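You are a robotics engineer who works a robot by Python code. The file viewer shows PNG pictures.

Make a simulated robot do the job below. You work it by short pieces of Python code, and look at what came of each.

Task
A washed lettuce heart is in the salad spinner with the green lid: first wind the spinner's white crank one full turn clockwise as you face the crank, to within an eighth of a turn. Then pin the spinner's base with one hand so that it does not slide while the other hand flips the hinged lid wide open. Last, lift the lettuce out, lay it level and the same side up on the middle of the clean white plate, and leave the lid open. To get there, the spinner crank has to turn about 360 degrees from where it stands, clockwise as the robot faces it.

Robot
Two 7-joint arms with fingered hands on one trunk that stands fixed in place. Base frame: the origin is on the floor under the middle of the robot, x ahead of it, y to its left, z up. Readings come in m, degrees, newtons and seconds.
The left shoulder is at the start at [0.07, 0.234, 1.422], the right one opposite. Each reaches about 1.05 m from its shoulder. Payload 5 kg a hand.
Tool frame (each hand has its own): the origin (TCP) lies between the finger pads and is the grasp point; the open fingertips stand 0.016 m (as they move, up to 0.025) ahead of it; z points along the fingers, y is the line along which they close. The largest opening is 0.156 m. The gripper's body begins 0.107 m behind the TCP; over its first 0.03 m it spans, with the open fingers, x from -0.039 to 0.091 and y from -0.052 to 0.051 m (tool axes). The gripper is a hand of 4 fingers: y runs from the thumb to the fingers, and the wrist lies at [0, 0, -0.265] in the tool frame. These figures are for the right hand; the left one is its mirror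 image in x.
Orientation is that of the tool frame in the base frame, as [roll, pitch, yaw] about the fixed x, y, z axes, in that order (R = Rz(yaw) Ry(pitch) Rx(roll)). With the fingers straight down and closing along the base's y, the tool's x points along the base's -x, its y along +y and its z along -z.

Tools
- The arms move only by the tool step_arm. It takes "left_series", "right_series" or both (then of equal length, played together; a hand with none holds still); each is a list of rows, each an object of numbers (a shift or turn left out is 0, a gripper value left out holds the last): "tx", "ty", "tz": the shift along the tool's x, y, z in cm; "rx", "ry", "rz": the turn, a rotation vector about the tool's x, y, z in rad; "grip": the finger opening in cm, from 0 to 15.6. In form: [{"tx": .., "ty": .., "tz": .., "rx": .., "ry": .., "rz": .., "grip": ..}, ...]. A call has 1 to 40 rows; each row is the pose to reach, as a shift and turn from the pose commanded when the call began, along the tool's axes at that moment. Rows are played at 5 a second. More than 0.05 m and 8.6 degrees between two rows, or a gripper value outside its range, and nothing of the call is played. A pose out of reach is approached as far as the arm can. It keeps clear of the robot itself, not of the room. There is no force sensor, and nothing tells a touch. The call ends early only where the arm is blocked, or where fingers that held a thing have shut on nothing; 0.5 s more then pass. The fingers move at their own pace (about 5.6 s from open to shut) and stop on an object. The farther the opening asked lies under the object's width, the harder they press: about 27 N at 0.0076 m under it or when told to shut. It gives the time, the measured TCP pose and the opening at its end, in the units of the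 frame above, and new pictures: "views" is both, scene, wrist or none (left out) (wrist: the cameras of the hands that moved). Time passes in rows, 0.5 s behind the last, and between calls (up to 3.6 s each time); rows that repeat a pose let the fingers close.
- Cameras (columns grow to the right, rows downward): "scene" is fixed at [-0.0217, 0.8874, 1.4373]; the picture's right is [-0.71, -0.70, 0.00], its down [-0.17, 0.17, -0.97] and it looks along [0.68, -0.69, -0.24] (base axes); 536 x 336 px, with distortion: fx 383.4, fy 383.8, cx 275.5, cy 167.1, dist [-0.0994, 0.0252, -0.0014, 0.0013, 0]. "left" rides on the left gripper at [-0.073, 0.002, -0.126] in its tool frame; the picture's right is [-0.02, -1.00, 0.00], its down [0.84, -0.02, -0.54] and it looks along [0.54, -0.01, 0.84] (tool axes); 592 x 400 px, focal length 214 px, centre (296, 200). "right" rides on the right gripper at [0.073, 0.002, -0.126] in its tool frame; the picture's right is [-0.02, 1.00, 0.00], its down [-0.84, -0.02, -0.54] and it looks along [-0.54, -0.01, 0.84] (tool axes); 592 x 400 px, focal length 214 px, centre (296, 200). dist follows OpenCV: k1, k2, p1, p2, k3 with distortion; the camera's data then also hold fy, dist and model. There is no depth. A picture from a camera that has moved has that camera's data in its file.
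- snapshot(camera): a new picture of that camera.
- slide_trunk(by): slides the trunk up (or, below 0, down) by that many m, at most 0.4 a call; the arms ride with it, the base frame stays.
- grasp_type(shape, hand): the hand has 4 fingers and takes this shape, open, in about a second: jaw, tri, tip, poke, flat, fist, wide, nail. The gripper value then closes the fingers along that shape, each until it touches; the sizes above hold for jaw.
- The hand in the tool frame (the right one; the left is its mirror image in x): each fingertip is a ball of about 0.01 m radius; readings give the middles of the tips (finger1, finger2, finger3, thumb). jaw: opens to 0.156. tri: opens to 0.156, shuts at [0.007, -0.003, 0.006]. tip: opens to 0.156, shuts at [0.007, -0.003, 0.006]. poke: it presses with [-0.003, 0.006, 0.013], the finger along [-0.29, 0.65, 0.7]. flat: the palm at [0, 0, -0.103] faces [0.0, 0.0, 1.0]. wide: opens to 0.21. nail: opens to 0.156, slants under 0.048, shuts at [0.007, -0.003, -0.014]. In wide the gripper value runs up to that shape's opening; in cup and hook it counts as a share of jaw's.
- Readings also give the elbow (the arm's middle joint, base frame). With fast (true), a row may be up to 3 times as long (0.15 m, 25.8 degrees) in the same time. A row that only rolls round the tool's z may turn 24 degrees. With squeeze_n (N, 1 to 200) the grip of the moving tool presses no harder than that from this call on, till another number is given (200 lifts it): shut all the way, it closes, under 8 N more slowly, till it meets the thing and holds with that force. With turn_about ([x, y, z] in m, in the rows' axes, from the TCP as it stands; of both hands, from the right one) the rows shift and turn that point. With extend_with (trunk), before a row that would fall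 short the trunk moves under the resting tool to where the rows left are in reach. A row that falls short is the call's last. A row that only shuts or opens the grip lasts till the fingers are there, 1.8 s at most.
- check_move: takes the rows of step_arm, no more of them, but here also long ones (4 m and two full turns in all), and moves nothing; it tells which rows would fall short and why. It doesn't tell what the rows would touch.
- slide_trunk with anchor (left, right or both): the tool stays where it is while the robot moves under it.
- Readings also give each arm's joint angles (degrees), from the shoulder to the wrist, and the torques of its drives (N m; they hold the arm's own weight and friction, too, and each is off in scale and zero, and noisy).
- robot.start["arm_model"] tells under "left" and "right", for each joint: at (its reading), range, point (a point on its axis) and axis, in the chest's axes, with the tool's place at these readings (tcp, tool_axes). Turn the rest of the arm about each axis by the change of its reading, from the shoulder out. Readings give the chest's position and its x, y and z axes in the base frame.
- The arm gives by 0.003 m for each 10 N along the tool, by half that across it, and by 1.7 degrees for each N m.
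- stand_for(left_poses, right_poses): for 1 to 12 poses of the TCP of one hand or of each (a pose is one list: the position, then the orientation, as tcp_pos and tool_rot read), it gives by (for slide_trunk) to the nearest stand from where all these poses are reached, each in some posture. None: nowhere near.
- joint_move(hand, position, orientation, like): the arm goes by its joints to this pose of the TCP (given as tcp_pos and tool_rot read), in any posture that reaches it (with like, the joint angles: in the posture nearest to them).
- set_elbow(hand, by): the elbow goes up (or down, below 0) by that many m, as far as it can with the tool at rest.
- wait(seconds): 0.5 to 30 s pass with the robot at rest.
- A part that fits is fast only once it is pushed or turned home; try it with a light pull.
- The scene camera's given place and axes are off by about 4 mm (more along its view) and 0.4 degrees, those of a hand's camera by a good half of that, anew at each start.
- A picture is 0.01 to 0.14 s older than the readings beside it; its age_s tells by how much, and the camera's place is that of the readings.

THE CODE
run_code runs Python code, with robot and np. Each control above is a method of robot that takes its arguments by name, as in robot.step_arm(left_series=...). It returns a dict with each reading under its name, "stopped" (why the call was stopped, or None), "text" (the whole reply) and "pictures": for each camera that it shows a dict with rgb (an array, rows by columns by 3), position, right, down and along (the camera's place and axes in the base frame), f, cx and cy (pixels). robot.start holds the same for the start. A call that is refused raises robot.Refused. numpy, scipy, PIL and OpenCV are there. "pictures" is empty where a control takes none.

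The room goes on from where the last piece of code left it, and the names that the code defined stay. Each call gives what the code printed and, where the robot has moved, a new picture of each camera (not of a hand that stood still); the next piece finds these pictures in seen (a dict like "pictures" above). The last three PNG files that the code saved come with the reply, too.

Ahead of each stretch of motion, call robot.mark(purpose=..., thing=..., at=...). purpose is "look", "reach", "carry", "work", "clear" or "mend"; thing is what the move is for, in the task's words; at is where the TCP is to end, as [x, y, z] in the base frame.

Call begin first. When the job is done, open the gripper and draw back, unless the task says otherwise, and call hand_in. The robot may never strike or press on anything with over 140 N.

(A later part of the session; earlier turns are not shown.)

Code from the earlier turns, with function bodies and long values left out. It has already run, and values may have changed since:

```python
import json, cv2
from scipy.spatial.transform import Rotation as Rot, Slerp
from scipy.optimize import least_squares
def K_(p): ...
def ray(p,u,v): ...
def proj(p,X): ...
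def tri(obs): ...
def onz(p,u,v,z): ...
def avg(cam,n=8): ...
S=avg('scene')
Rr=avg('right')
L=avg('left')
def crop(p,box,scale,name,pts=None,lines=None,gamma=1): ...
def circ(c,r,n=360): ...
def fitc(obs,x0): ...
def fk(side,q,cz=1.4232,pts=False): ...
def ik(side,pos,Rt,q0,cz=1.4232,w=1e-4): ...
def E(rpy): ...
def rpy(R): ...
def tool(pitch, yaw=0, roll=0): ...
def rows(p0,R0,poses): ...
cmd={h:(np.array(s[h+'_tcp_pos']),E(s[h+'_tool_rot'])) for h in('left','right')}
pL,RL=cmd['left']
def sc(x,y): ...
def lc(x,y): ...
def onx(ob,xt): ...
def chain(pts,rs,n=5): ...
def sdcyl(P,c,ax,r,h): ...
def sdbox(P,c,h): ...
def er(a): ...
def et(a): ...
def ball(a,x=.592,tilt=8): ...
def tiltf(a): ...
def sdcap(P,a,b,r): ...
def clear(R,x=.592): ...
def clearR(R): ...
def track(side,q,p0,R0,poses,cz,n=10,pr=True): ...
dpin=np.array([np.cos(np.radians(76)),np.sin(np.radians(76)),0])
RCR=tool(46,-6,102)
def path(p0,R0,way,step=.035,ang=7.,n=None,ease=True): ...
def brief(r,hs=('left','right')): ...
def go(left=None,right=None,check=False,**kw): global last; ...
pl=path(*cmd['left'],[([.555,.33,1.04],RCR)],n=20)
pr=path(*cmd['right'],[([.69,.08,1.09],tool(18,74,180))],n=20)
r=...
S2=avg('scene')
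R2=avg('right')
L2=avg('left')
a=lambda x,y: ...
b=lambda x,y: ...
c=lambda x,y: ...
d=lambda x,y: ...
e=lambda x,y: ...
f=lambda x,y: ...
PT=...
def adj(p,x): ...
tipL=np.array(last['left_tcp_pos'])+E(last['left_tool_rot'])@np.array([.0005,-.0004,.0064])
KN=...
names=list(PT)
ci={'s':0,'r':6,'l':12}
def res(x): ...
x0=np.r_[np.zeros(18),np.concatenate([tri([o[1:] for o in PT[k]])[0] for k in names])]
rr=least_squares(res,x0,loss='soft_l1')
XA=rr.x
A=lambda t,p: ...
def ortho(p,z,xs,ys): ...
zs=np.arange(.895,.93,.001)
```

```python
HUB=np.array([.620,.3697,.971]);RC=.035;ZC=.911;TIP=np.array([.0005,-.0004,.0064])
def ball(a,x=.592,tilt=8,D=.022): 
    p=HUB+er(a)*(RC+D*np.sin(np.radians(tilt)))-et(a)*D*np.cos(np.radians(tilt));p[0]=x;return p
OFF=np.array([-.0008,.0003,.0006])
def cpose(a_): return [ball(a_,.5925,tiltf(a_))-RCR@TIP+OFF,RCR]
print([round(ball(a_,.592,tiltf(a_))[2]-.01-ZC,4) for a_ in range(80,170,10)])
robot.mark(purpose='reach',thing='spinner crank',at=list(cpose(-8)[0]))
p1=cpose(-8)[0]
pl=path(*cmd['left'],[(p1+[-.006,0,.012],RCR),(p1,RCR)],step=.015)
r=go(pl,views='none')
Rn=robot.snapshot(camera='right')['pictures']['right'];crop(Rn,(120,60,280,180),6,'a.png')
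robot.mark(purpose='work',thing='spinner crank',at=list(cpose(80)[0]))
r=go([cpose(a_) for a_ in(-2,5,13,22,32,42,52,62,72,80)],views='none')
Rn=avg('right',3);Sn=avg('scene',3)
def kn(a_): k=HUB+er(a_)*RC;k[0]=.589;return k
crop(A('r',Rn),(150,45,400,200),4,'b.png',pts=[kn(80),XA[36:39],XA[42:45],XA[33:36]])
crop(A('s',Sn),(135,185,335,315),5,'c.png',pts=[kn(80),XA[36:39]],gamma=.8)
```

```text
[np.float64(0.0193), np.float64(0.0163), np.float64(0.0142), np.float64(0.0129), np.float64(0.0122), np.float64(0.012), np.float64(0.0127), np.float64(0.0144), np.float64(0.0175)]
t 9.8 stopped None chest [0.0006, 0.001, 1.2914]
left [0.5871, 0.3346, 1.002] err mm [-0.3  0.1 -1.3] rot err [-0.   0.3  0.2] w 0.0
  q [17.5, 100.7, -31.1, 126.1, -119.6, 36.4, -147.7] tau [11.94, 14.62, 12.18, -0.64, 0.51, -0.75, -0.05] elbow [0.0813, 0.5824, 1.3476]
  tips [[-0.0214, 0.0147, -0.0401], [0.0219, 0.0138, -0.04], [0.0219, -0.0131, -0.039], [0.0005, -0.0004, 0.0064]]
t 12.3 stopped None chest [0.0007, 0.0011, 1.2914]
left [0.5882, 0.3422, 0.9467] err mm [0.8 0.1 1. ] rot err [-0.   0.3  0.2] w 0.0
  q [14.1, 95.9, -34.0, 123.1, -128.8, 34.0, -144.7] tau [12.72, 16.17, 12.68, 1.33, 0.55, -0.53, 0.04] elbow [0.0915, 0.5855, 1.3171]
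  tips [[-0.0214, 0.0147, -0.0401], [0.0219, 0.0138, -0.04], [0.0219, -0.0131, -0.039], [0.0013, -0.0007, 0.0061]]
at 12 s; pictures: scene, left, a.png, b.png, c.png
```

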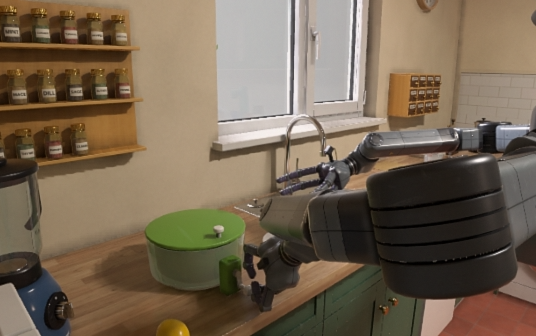

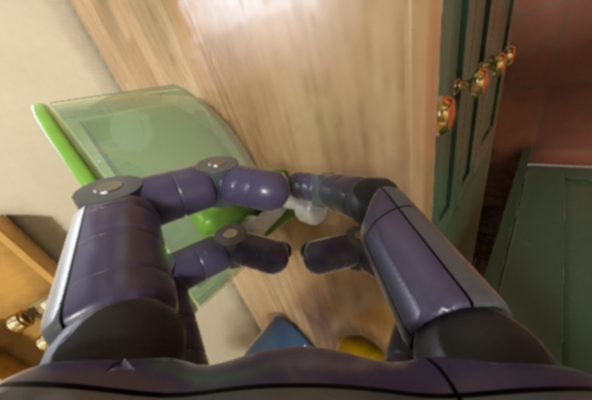

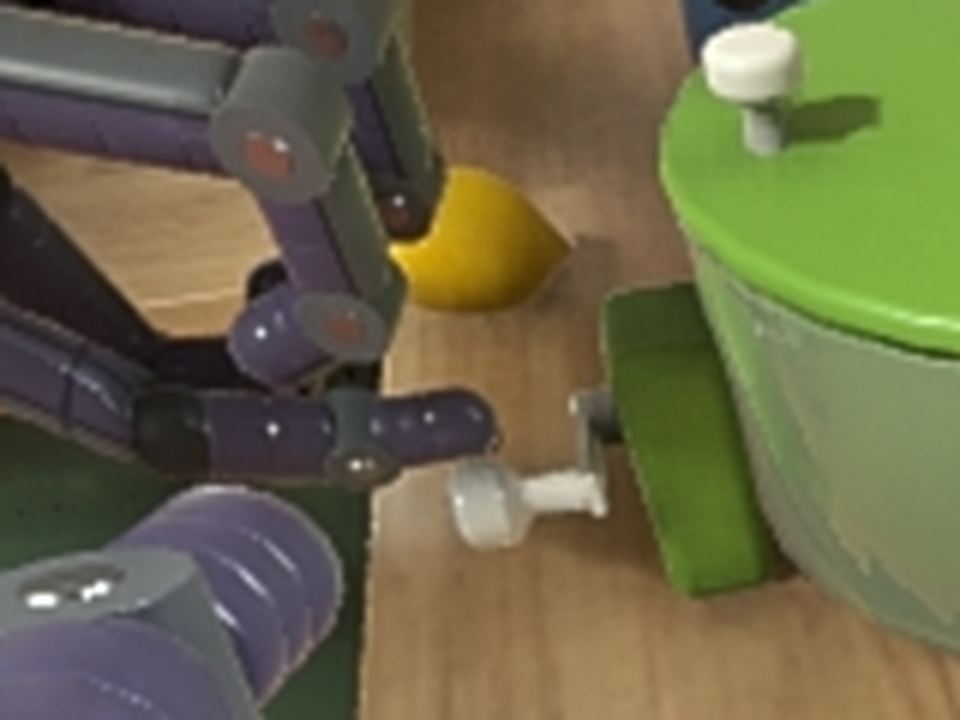

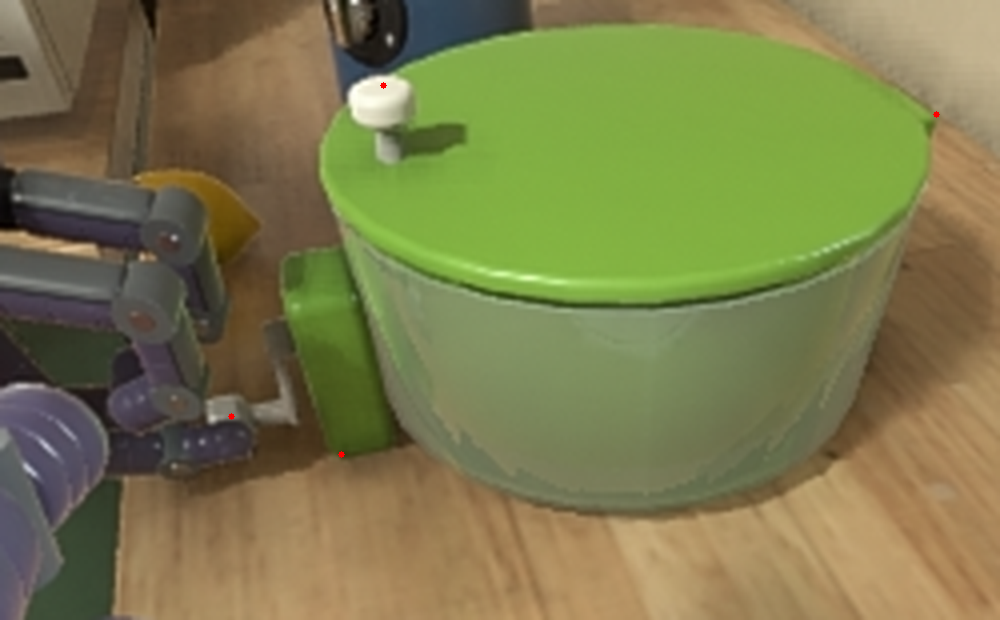

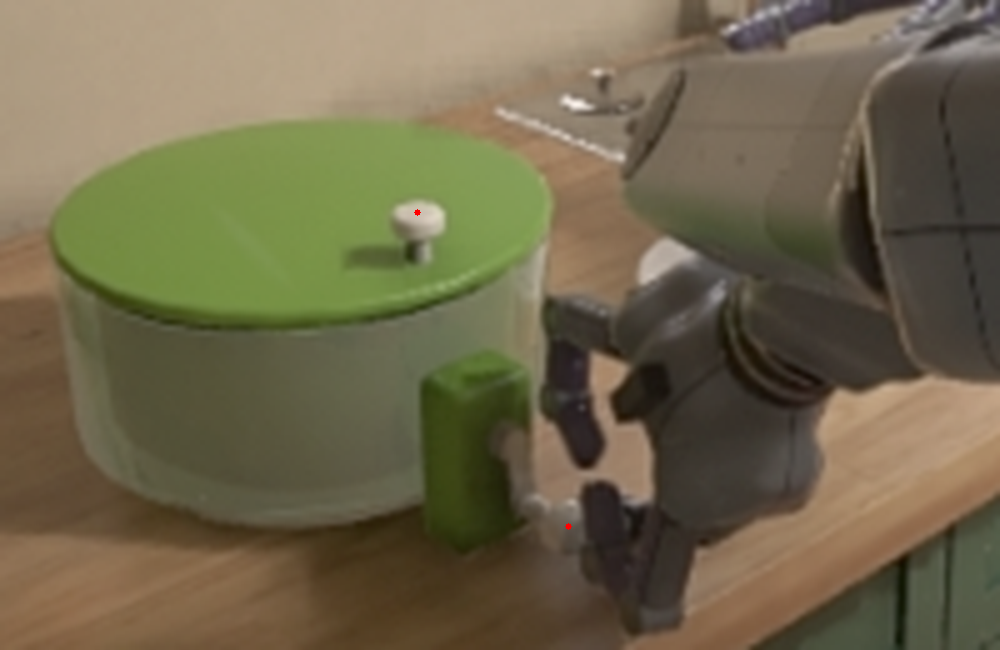

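```python
robot.mark(purpose='work',thing='spinner crank',at=list(cpose(361)[0]))
angs=[85]+list(range(93,354,10))+[358,361]
r=go([cpose(a_) for a_ in angs],views='none')
Rn=avg('right',4);Sn=avg('scene',4);L3=avg('left',4)
crop(A('r',Rn),(150,45,400,200),4,'b.png',pts=[kn(0),XA[36:39],XA[42:45],XA[33:36]])
crop(A('s',Sn),(135,185,335,315),5,'c.png',pts=[kn(0),XA[36:39]],gamma=.8)
```

```text
t 18.6 stopped None chest [0.0006, 0.001, 1.2914]
left [0.5883, 0.3316, 0.9968] err mm [ 0.9  0.9 -0.6] rot err [-0.   0.3  0.2] w 0.0
  q [11.3, 100.8, -25.6, 126.0, -121.2, 36.1, -145.6] tau [12.02, 14.61, 12.92, -0.27, 0.46, -0.63, -0.14] elbow [0.0872, 0.5794, 1.3504]
  tips [[-0.0214, 0.0147, -0.0401], [0.0219, 0.0138, -0.04], [0.0219, -0.0131, -0.039], [-0.0001, 0.0005, 0.0072]]
at 19 s; pictures: scene, left, b.png, c.png
```

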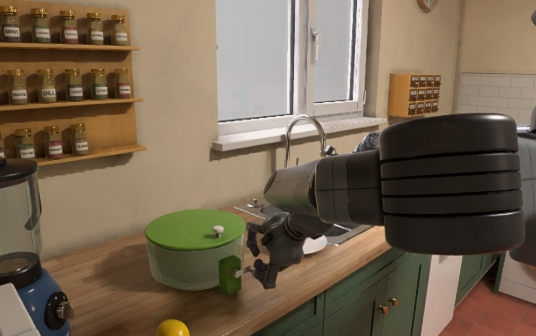

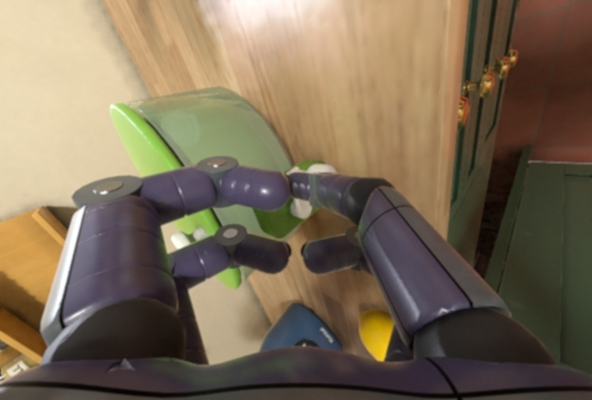

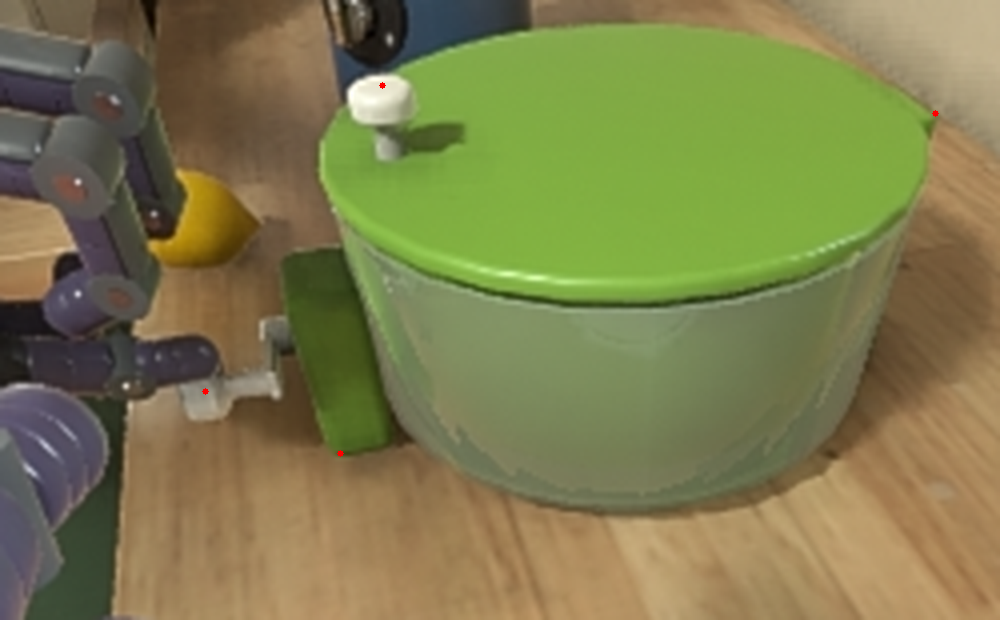

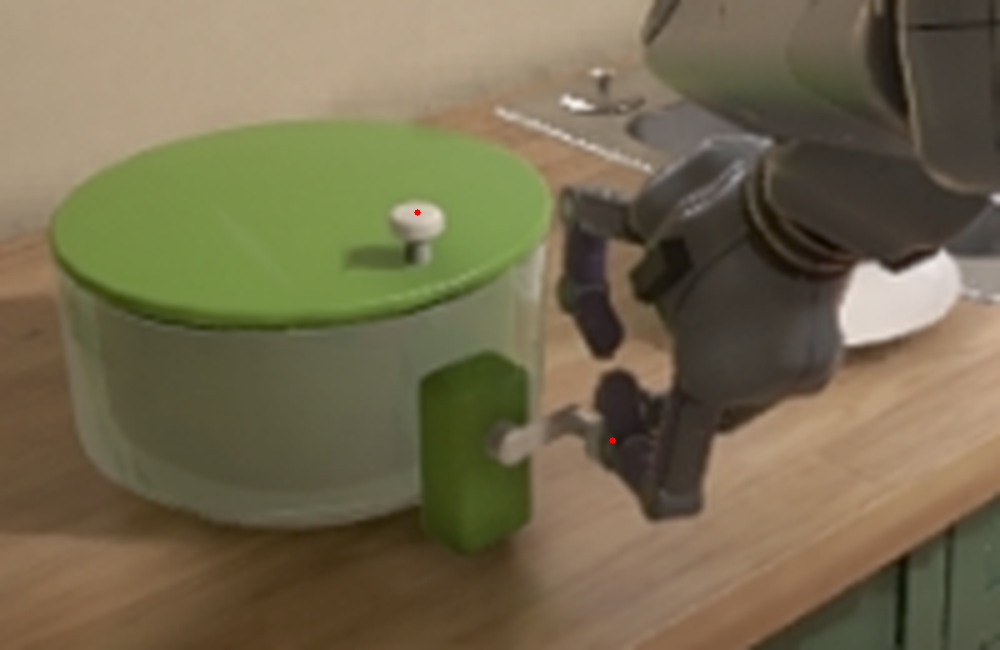

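```python
R3=A('r',Rn);S3=A('s',Sn);L3a=A('l',L3);R2a=A('r',R2);L2a=A('l',L2);Sa=A('s',S);Rra=A('r',Rr)
CC=np.array([.7925,.3705]);RLID=.130
def model(CC,R,zt=1.0435,zb=1.0345,k=(.6905,.3698)):
    return [circ([*CC,zt],R),circ([*CC,zb],R),circ([*CC,ZC],R),circ([*k,1.069],.0115),circ([*k,1.059],.0115),circ([*k,zt],.005)]
m=model(CC,RLID)
crop(R3,(215,45,395,185),6,'a.png',lines=m)
crop(L3a,(100,80,330,300),5,'b.png',lines=m)
crop(Sa,(135,195,275,305),8,'c.png',lines=m,gamma=.8)
```

```text
at 19 s; pictures: a.png, b.png, c.png
```

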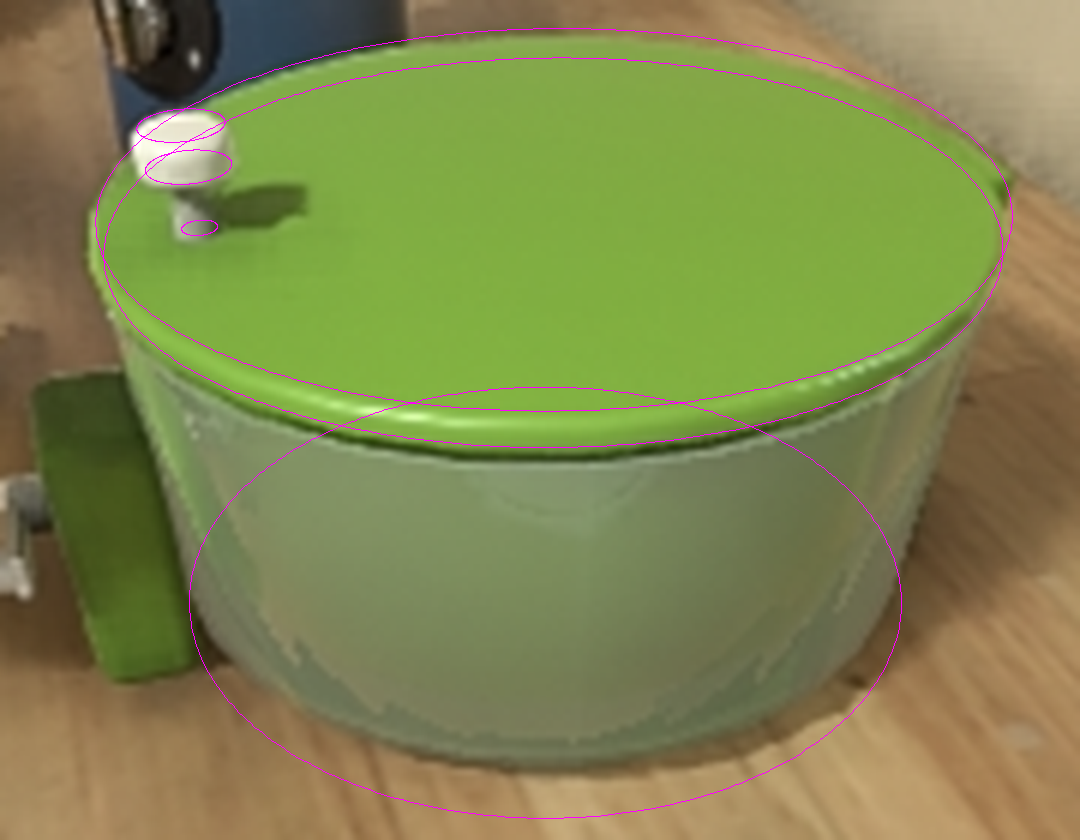

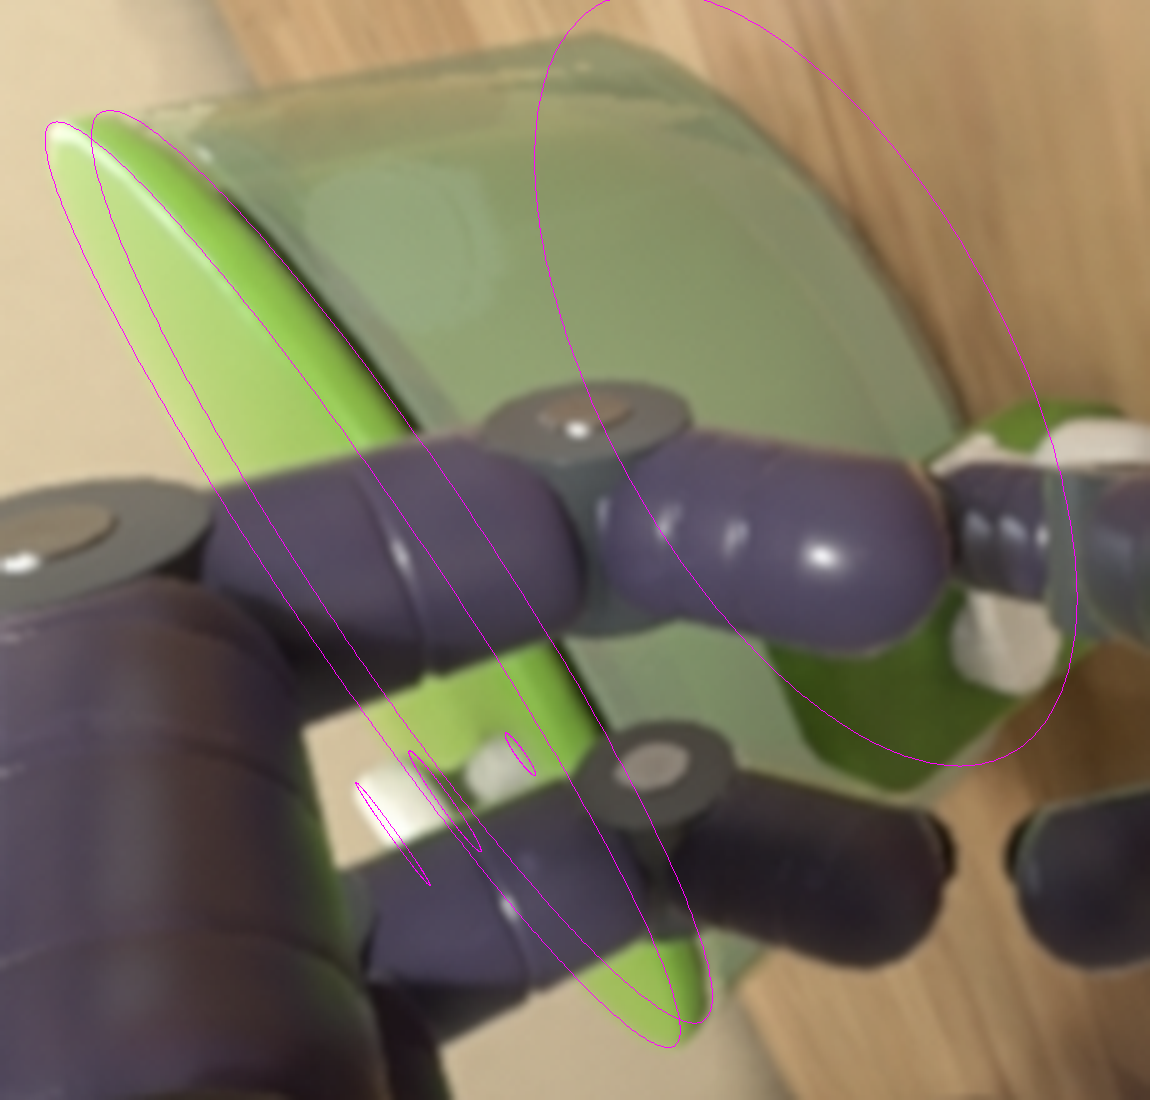

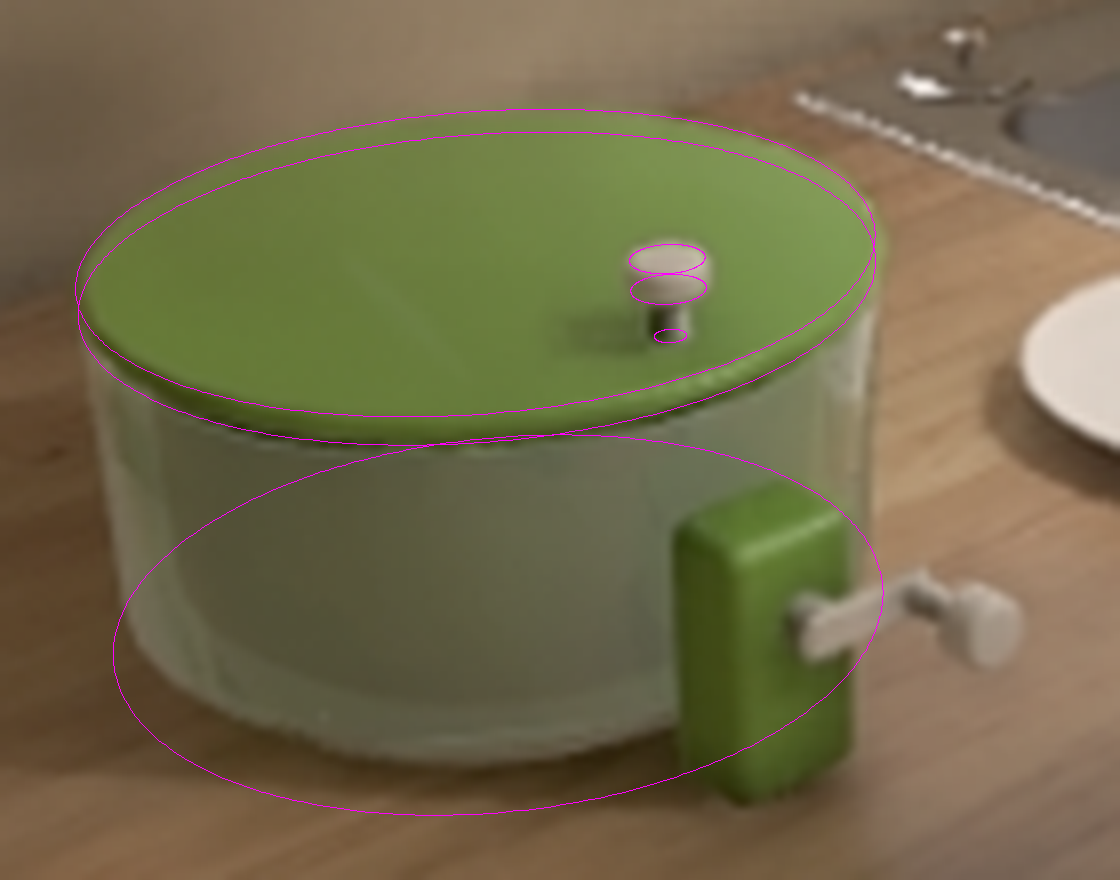

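```python
CC=np.array([.790,.370])
RPIN=tool(6,76,180);PPIN=np.r_[CC,.985]-.0735*dpin
robot.mark(purpose='reach',thing="spinner's base",at=list(PPIN))
r=robot.grasp_type(shape='wide',hand='right');brief(r,['right'])
T=np.array(r['right_fingertips'])@RPIN.T+PPIN;print(T,np.linalg.norm(T[:,:2]-CC,axis=1))
Rn=avg('right',2);crop(Rn,(0,0,592,400),2,'a.png')
RK=tool(65)
pl=path(*cmd['left'],[(cmd['left'][0]+[-.012,0,.03],RCR),([.615,.37,1.135],RK)],n=18)
pr=path(*cmd['right'],[(PPIN-.10*dpin+[0,0,.022],tool(9,76,180)),(PPIN-.035*dpin,RPIN)],n=18)
go(pl,pr,check=True)
go(pl[-1:]*3,pr[-1:]+[[PPIN-.015*dpin,RPIN],[PPIN,RPIN]],check=True)
```

```text
t 19.6 stopped None chest [0.0007, 0.001, 1.2914]
right [0.6901, 0.0803, 1.0892] err mm [ 0.1  0.3 -0.8] rot err [-0.1 -0.3  0.1] w 0.2064
  q [77.7, 47.7, -85.2, 105.0, 126.3, -23.0, 41.4] tau [17.85, -0.2, 17.38, 2.3, -0.45, 1.2, 0.04] elbow [0.3255, -0.4708, 1.2406]
  tips [[0.0231, 0.1154, -0.0111], [-0.0224, 0.1161, -0.0107], [-0.0227, -0.1155, -0.0108], [0.0221, -0.1154, -0.0129]]
[[0.8821 0.2624 1.0091]
 [0.8817 0.258  0.9638]
 [0.657  0.3139 0.9636]
 [0.6577 0.3164 1.0083]] [0.1416 0.1448 0.1444 0.1427]
every row is in reach
left fingertips at the last pose, as now bent (base frame): [[0.619, 0.384, 1.18], [0.579, 0.384, 1.161], [0.579, 0.357, 1.16], [0.618, 0.37, 1.128]]
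right fingertips at the last pose, as now bent (base frame): [[0.874, 0.228, 1.008], [0.873, 0.224, 0.964], [0.648, 0.28, 0.964], [0.65, 0.282, 1.008]]
every row is in reach
left fingertips at the last pose, as now bent (base frame): [[0.619, 0.384, 1.18], [0.579, 0.384, 1.161], [0.579, 0.357, 1.16], [0.618, 0.37, 1.128]]
right fingertips at the last pose, as now bent (base frame): [[0.883, 0.262, 1.008], [0.882, 0.258, 0.964], [0.657, 0.314, 0.964], [0.658, 0.316, 1.008]]
at 20 s; pictures: scene, right, a.png
```

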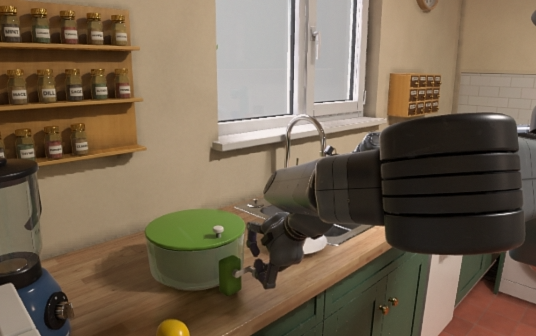

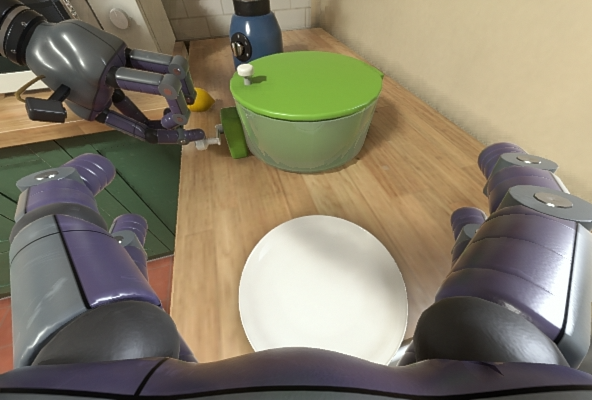

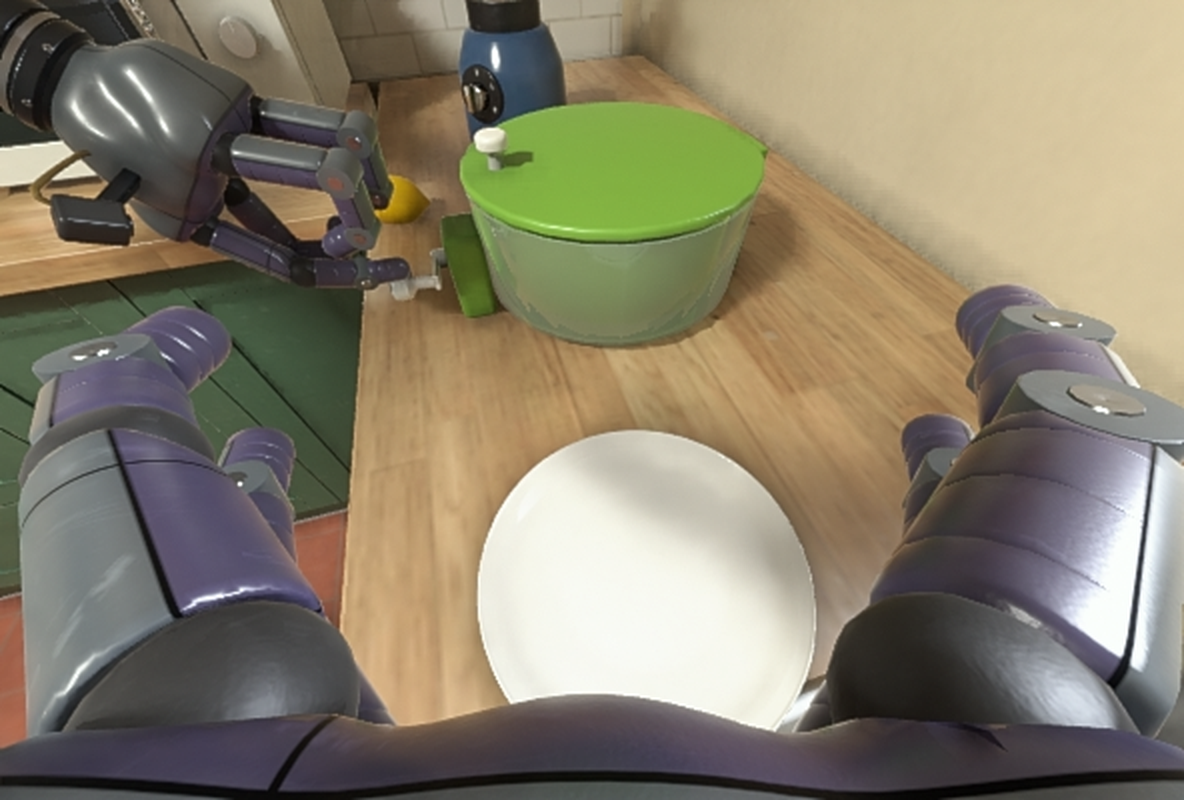

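```python
Rplate=A('r',Rn)
r=go(pl,pr,views='none')
robot.mark(purpose='reach',thing='lid knob',at=[.662,.37,1.052])
r=robot.grasp_type(shape='jaw',hand='left');brief(r,['left'])
R4=A('r',avg('right',4));L4=A('l',avg('left',4));S4=A('s',avg('scene',4))
def model(CC,R=.13,zt=1.0435,zb=1.0335):
    k=CC-[.1,0]
    return [circ([*CC,zt],R),circ([*CC,zb],R),circ([*CC,.93],R-.001),circ([*k,1.069],.013),circ([*k,1.058],.013),circ([*k,zt],.006)]
m=model(CC)
crop(R4,(100,0,500,260),2.8,'a.png',lines=m)
crop(L4,(150,0,450,300),3.6,'b.png',lines=m,pts=[kn(0)])
```

```text
t 23.7 stopped None chest [0.0001, 0.0012, 1.2906]
left [0.6155, 0.369, 1.1336] err mm [ 0.5 -1.  -1.4] rot err [-0.1 -0.1 -0. ] w 0.0
  q [33.7, 71.3, -13.4, 109.0, -108.8, 92.1, -67.8] tau [17.17, 14.53, 12.98, 2.32, 0.76, -0.66, -0.16] elbow [0.1623, 0.5643, 1.2086]
  tips [[-0.0214, 0.0147, -0.0401], [0.0219, 0.0138, -0.04], [0.0219, -0.0131, -0.039], [-0.0001, 0.0005, 0.0072]]
right [0.7633, 0.264, 0.9854] err mm [-0.5 -0.7  0.4] rot err [-0.1  0.2 -0. ] w 0.2092
  q [56.4, 8.1, -63.5, 59.4, 131.8, -32.8, 7.6] tau [20.88, -5.65, 11.69, 8.94, 0.53, 0.28, 0.04] elbow [0.3705, -0.2552, 1.1089]
  tips [[0.0231, 0.1154, -0.0111], [-0.0224, 0.1161, -0.0107], [-0.0227, -0.1155, -0.0108], [0.022, -0.1147, -0.0137]]
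t 24.6 stopped None chest [0.0004, 0.0014, 1.2906]
left [0.6157, 0.3694, 1.1335] err mm [ 0.7 -0.6 -1.5] rot err [-0.  -0.1 -0.1] w 0.1517
  q [33.7, 71.4, -13.4, 109.1, -108.9, 92.1, -67.8] tau [16.92, 13.97, 13.46, 2.32, 0.93, -0.67, -0.09] elbow [0.1623, 0.5643, 1.2086]
  tips [[-0.0219, 0.0816, 0.0071], [0.0214, 0.0811, 0.0068], [0.0222, -0.0819, 0.0069], [-0.0207, -0.0848, 0.0075]]
at 25 s; pictures: scene, right, left, a.png, b.png
```

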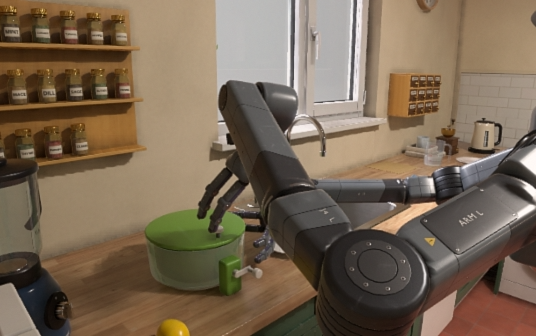

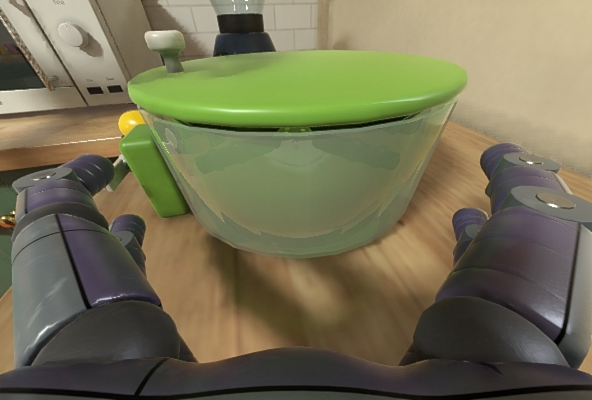

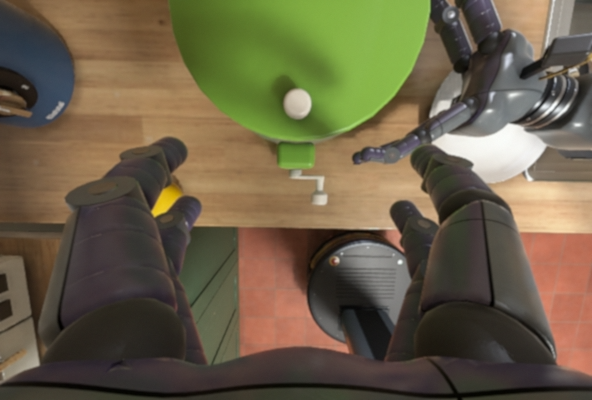

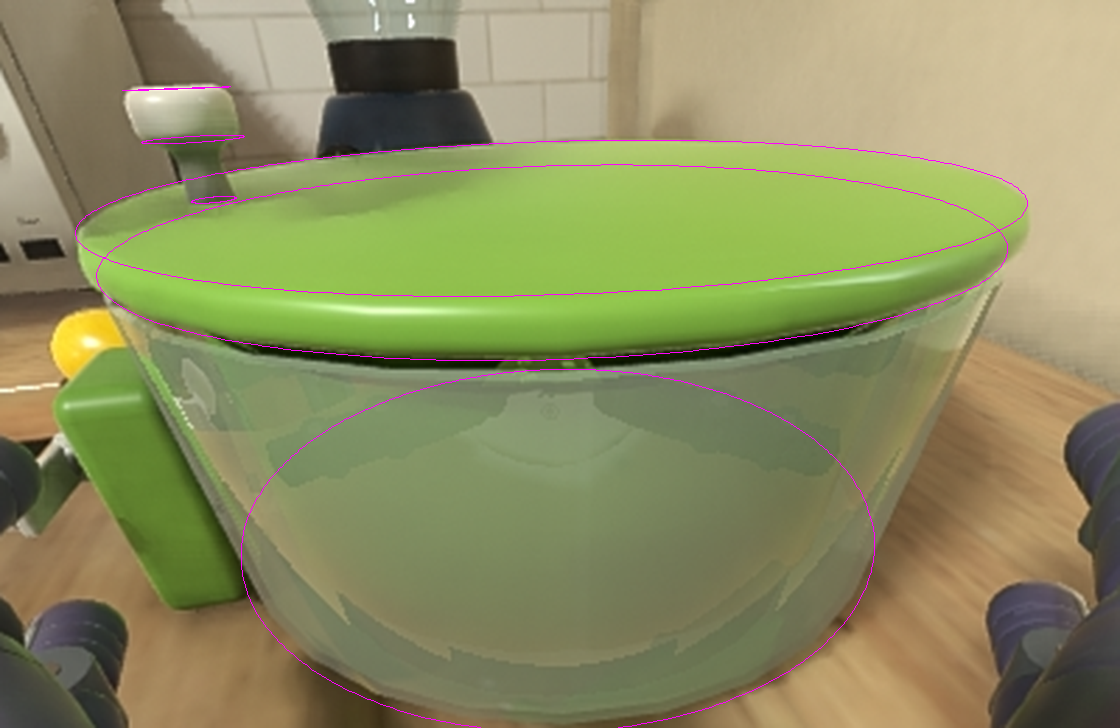

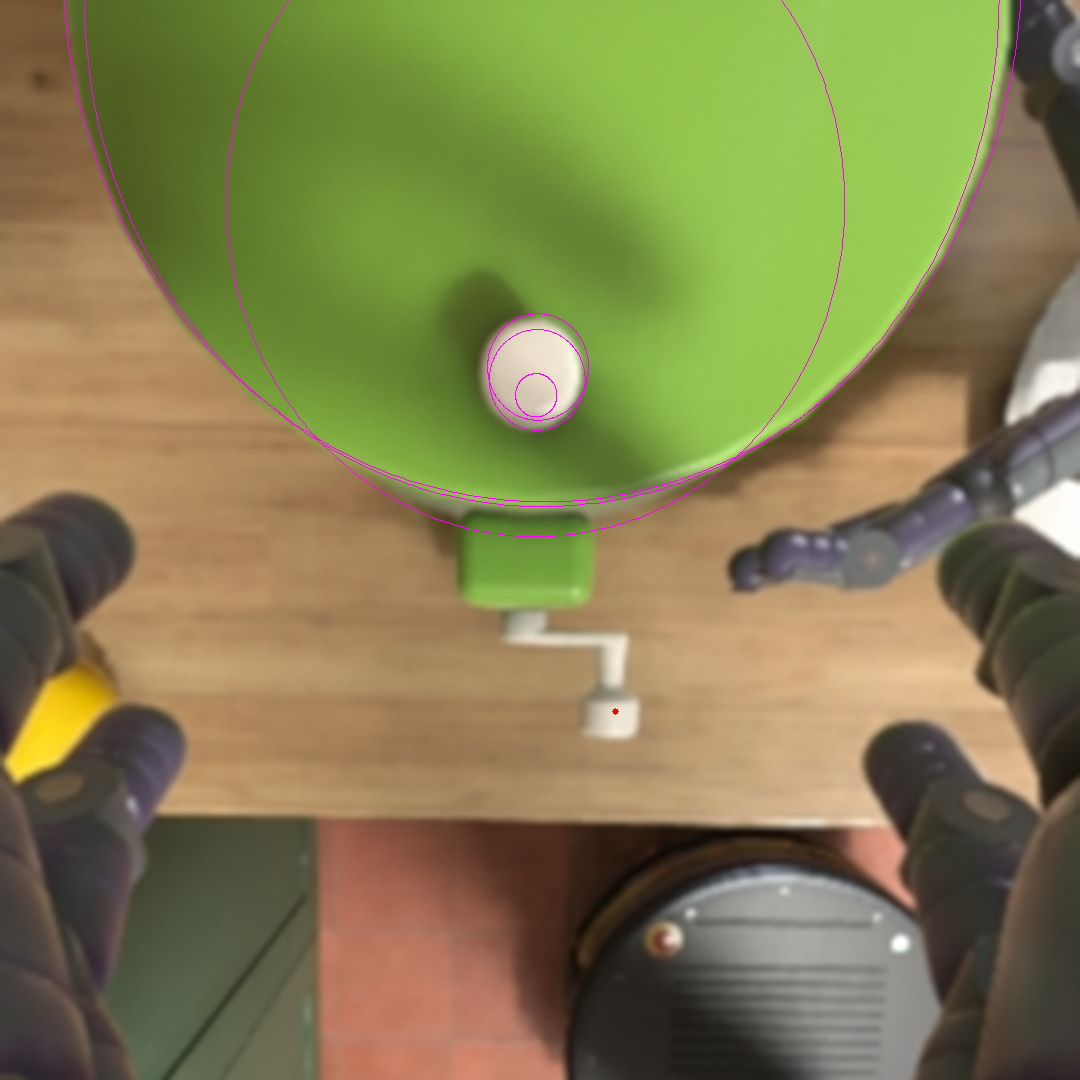

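```python
CC=np.array([.7897,.3705]);PPIN=np.r_[CC,.985]-.0725*dpin
H=np.array([CC[0]+.132,CC[1],1.033])
def lidpt(u,n,th_): t=np.radians(th_);return H+np.array([-u*np.cos(t)+n*np.sin(t),0,u*np.sin(t)+n*np.cos(t)])
UP=np.array([-.022,0,.006]);LO=np.array([.022,0,.006])
PK=lidpt(.2375,.0225,0)-RK@UP;print(PK)
robot.mark(purpose='reach',thing="spinner's base",at=list(PPIN))
n=18
pl=path(*cmd['left'],[(PK+[-.008,0,.025],RK)],n=n)
for p in pl:p.append(5.0)
pr=path(*cmd['right'],[(PPIN,RPIN)],n=8);pr+= [[PPIN,RPIN]]*2+[[PPIN,RPIN,19.5]]*8
if go(pl,pr,check=True):
    r=go(pl,pr,squeeze_n=14,views='none')
    T=np.array(r['right_fingertips'])@E(r['right_tool_rot']).T+r['right_tcp_pos'];print(T,np.linalg.norm(T[:,:2]-CC,axis=1))
    R5=A('r',avg('right',3));L5=A('l',avg('left',3));m=model(CC)
    crop(R5,(0,0,592,300),2,'a.png',lines=m)
    crop(L5,(130,0,530,300),3,'b.png',lines=m,pts=[kn(0)])
```

```text
[0.6617 0.3705 1.0516]
every row is in reach
left fingertips at the last pose, as now bent (base frame): [[0.677, 0.453, 1.079], [0.637, 0.453, 1.06], [0.637, 0.289, 1.06], [0.677, 0.286, 1.078]]
right fingertips at the last pose, as now bent (base frame): [[0.883, 0.264, 1.008], [0.882, 0.259, 0.964], [0.657, 0.316, 0.964], [0.658, 0.317, 1.008]]
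t 28.7 stopped None chest [0.0004, 0.0009, 1.2906]
left [0.6543, 0.3706, 1.0744] err mm [ 0.6  0.1 -2.2] rot err [ 0.1 -0.1 -0.2] w 0.0496
  q [34.2, 66.1, -18.9, 103.6, -115.1, 87.5, -70.1] tau [18.72, 13.61, 14.05, 4.53, 0.93, -0.64, 0.05] elbow [0.181, 0.5498, 1.1813]
  tips [[-0.0216, 0.0343, 0.0058], [0.0214, 0.0345, 0.006], [0.0221, -0.0338, 0.0061], [-0.0221, -0.0346, 0.0064]]
right [0.7732, 0.2995, 0.9855] err mm [ 1.  -0.7  0.5] rot err [-0.   0.2  0.1] w 0.1956
  q [57.5, 1.2, -61.5, 51.1, 130.1, -34.1, 6.0] tau [20.85, -10.29, 9.7, 9.87, 0.8, -0.55, -0.04] elbow [0.3748, -0.2095, 1.119]
  tips [[0.0216, 0.1072, -0.006], [-0.0214, 0.1039, -0.0048], [-0.0215, -0.1039, -0.0058], [0.0222, -0.1084, -0.0083]]
[[0.8765 0.2701 1.0072]
 [0.8723 0.2677 0.9643]
 [0.6703 0.3167 0.9652]
 [0.6667 0.3198 1.0089]] [0.1327 0.1319 0.1309 0.1331]
at 29 s; pictures: scene, right, left, a.png, b.png
```

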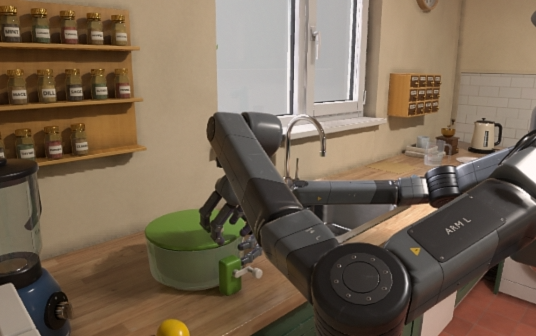

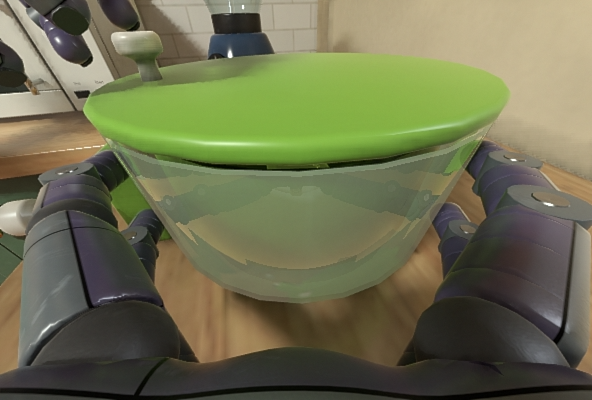

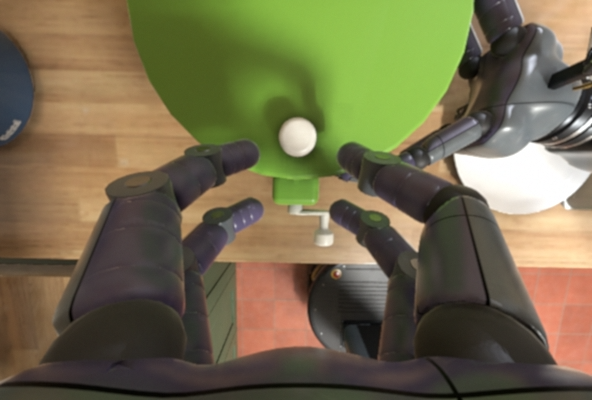

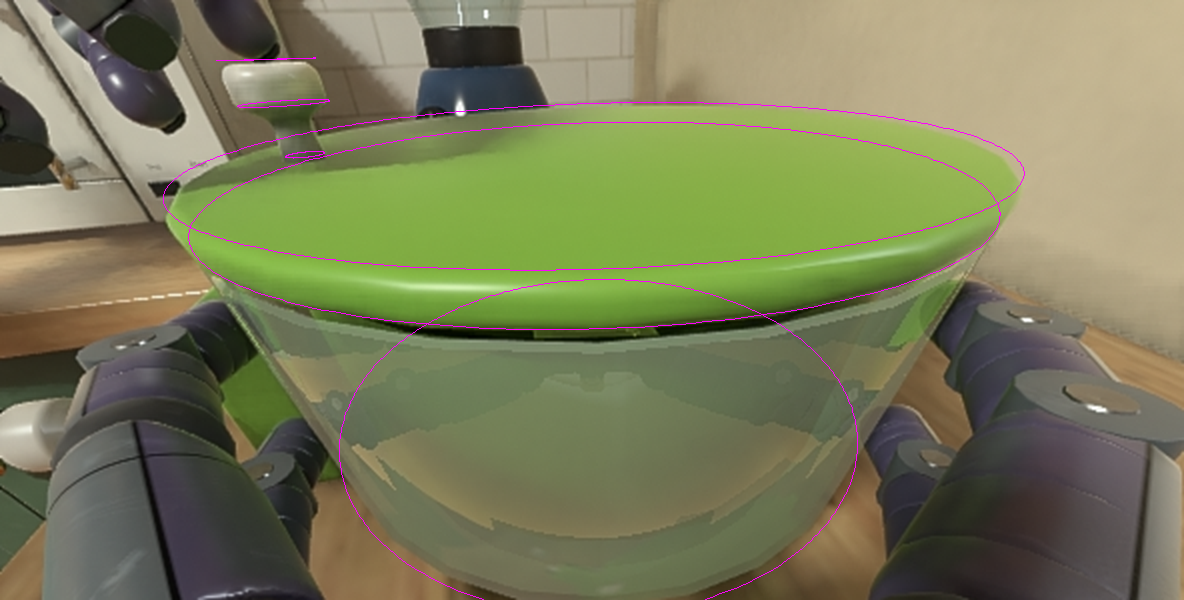

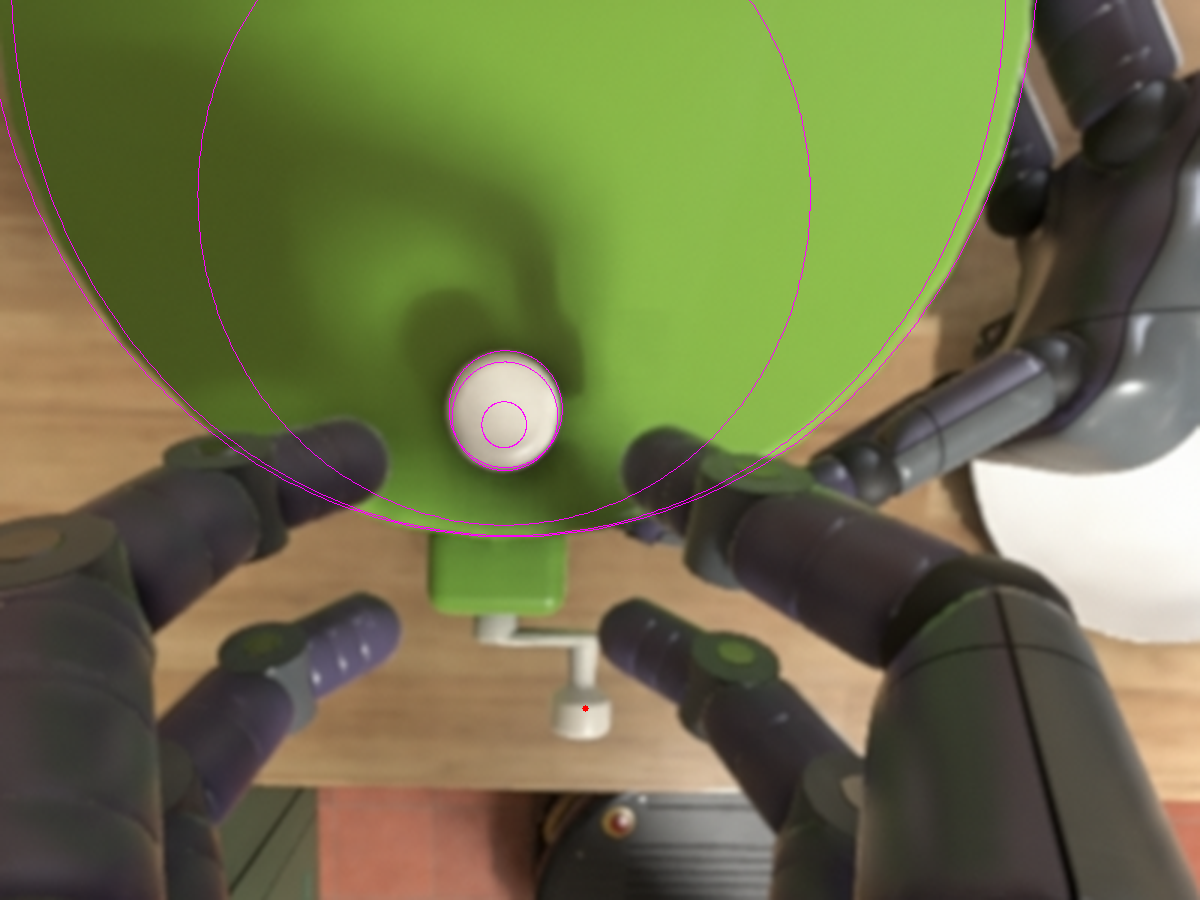

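```python
CC=np.array([.7897,.3712]);H=np.array([CC[0]+.132,CC[1],1.033])
OFF=np.array([-.0005,0,.0017])
PK=lidpt(.2375,.0235,0)-RK@UP+OFF
robot.mark(purpose='reach',thing='lid knob',at=list(PK))
pl=path(*cmd['left'],[(PK,RK)],n=5)
for p in pl:p.append(3.6)
pl+=[[PK,RK,1.2]]*2
if go(pl,check=True):
    r=go(pl,squeeze_n=14,views='none')
    T=np.array(r['left_fingertips'])@E(r['left_tool_rot']).T+r['left_tcp_pos'];print(T)
    brief(r,['right'])
    R5=A('r',avg('right',3));L5=A('l',avg('left',3));m=model(CC)
    crop(R5,(0,0,296,200),4,'a.png')
    crop(L5,(180,80,420,280),5,'b.png',gamma=.7)
```

```text
every row is in reach
left fingertips at the last pose, as now bent (base frame): [[0.684, 0.405, 1.058], [0.644, 0.405, 1.039], [0.644, 0.337, 1.039], [0.684, 0.337, 1.058]]
t 31.4 stopped None chest [0.0004, 0.001, 1.2906]
left [0.662, 0.3714, 1.0521] err mm [ 0.8  0.2 -2.2] rot err [-0.  -0.1 -0.1] w 0.0155
  q [33.1, 65.2, -20.1, 102.3, -116.4, 85.1, -70.5] tau [20.45, 13.84, 14.52, 4.82, 0.7, -0.95, -0.05] elbow [0.1835, 0.5495, 1.1777]
  tips [[-0.0217, 0.0179, 0.0057], [0.0227, 0.0086, 0.0026], [0.0211, -0.0096, 0.0023], [-0.0216, -0.0176, 0.0062]]
[[0.6841 0.3893 1.0561]
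 [0.6426 0.38   1.0401]
 [0.6439 0.3618 1.0411]
 [0.6842 0.3538 1.0556]]
t 31.4 stopped None chest [0.0004, 0.001, 1.2906]
right [0.7732, 0.2995, 0.9854] err mm [ 1.  -0.7  0.4] rot err [ 0.1  0.2 -0.1] w 0.1965
  q [57.4, 1.2, -61.5, 51.2, 130.1, -34.0, 6.0] tau [21.0, -10.67, 9.71, 10.36, 0.88, -0.56, 0.0] elbow [0.3748, -0.2095, 1.119]
  tips [[0.0225, 0.1073, -0.0068], [-0.0214, 0.1039, -0.0048], [-0.0215, -0.1039, -0.0058], [0.0222, -0.1084, -0.0083]]
at 31 s; pictures: scene, left, a.png, b.png
```

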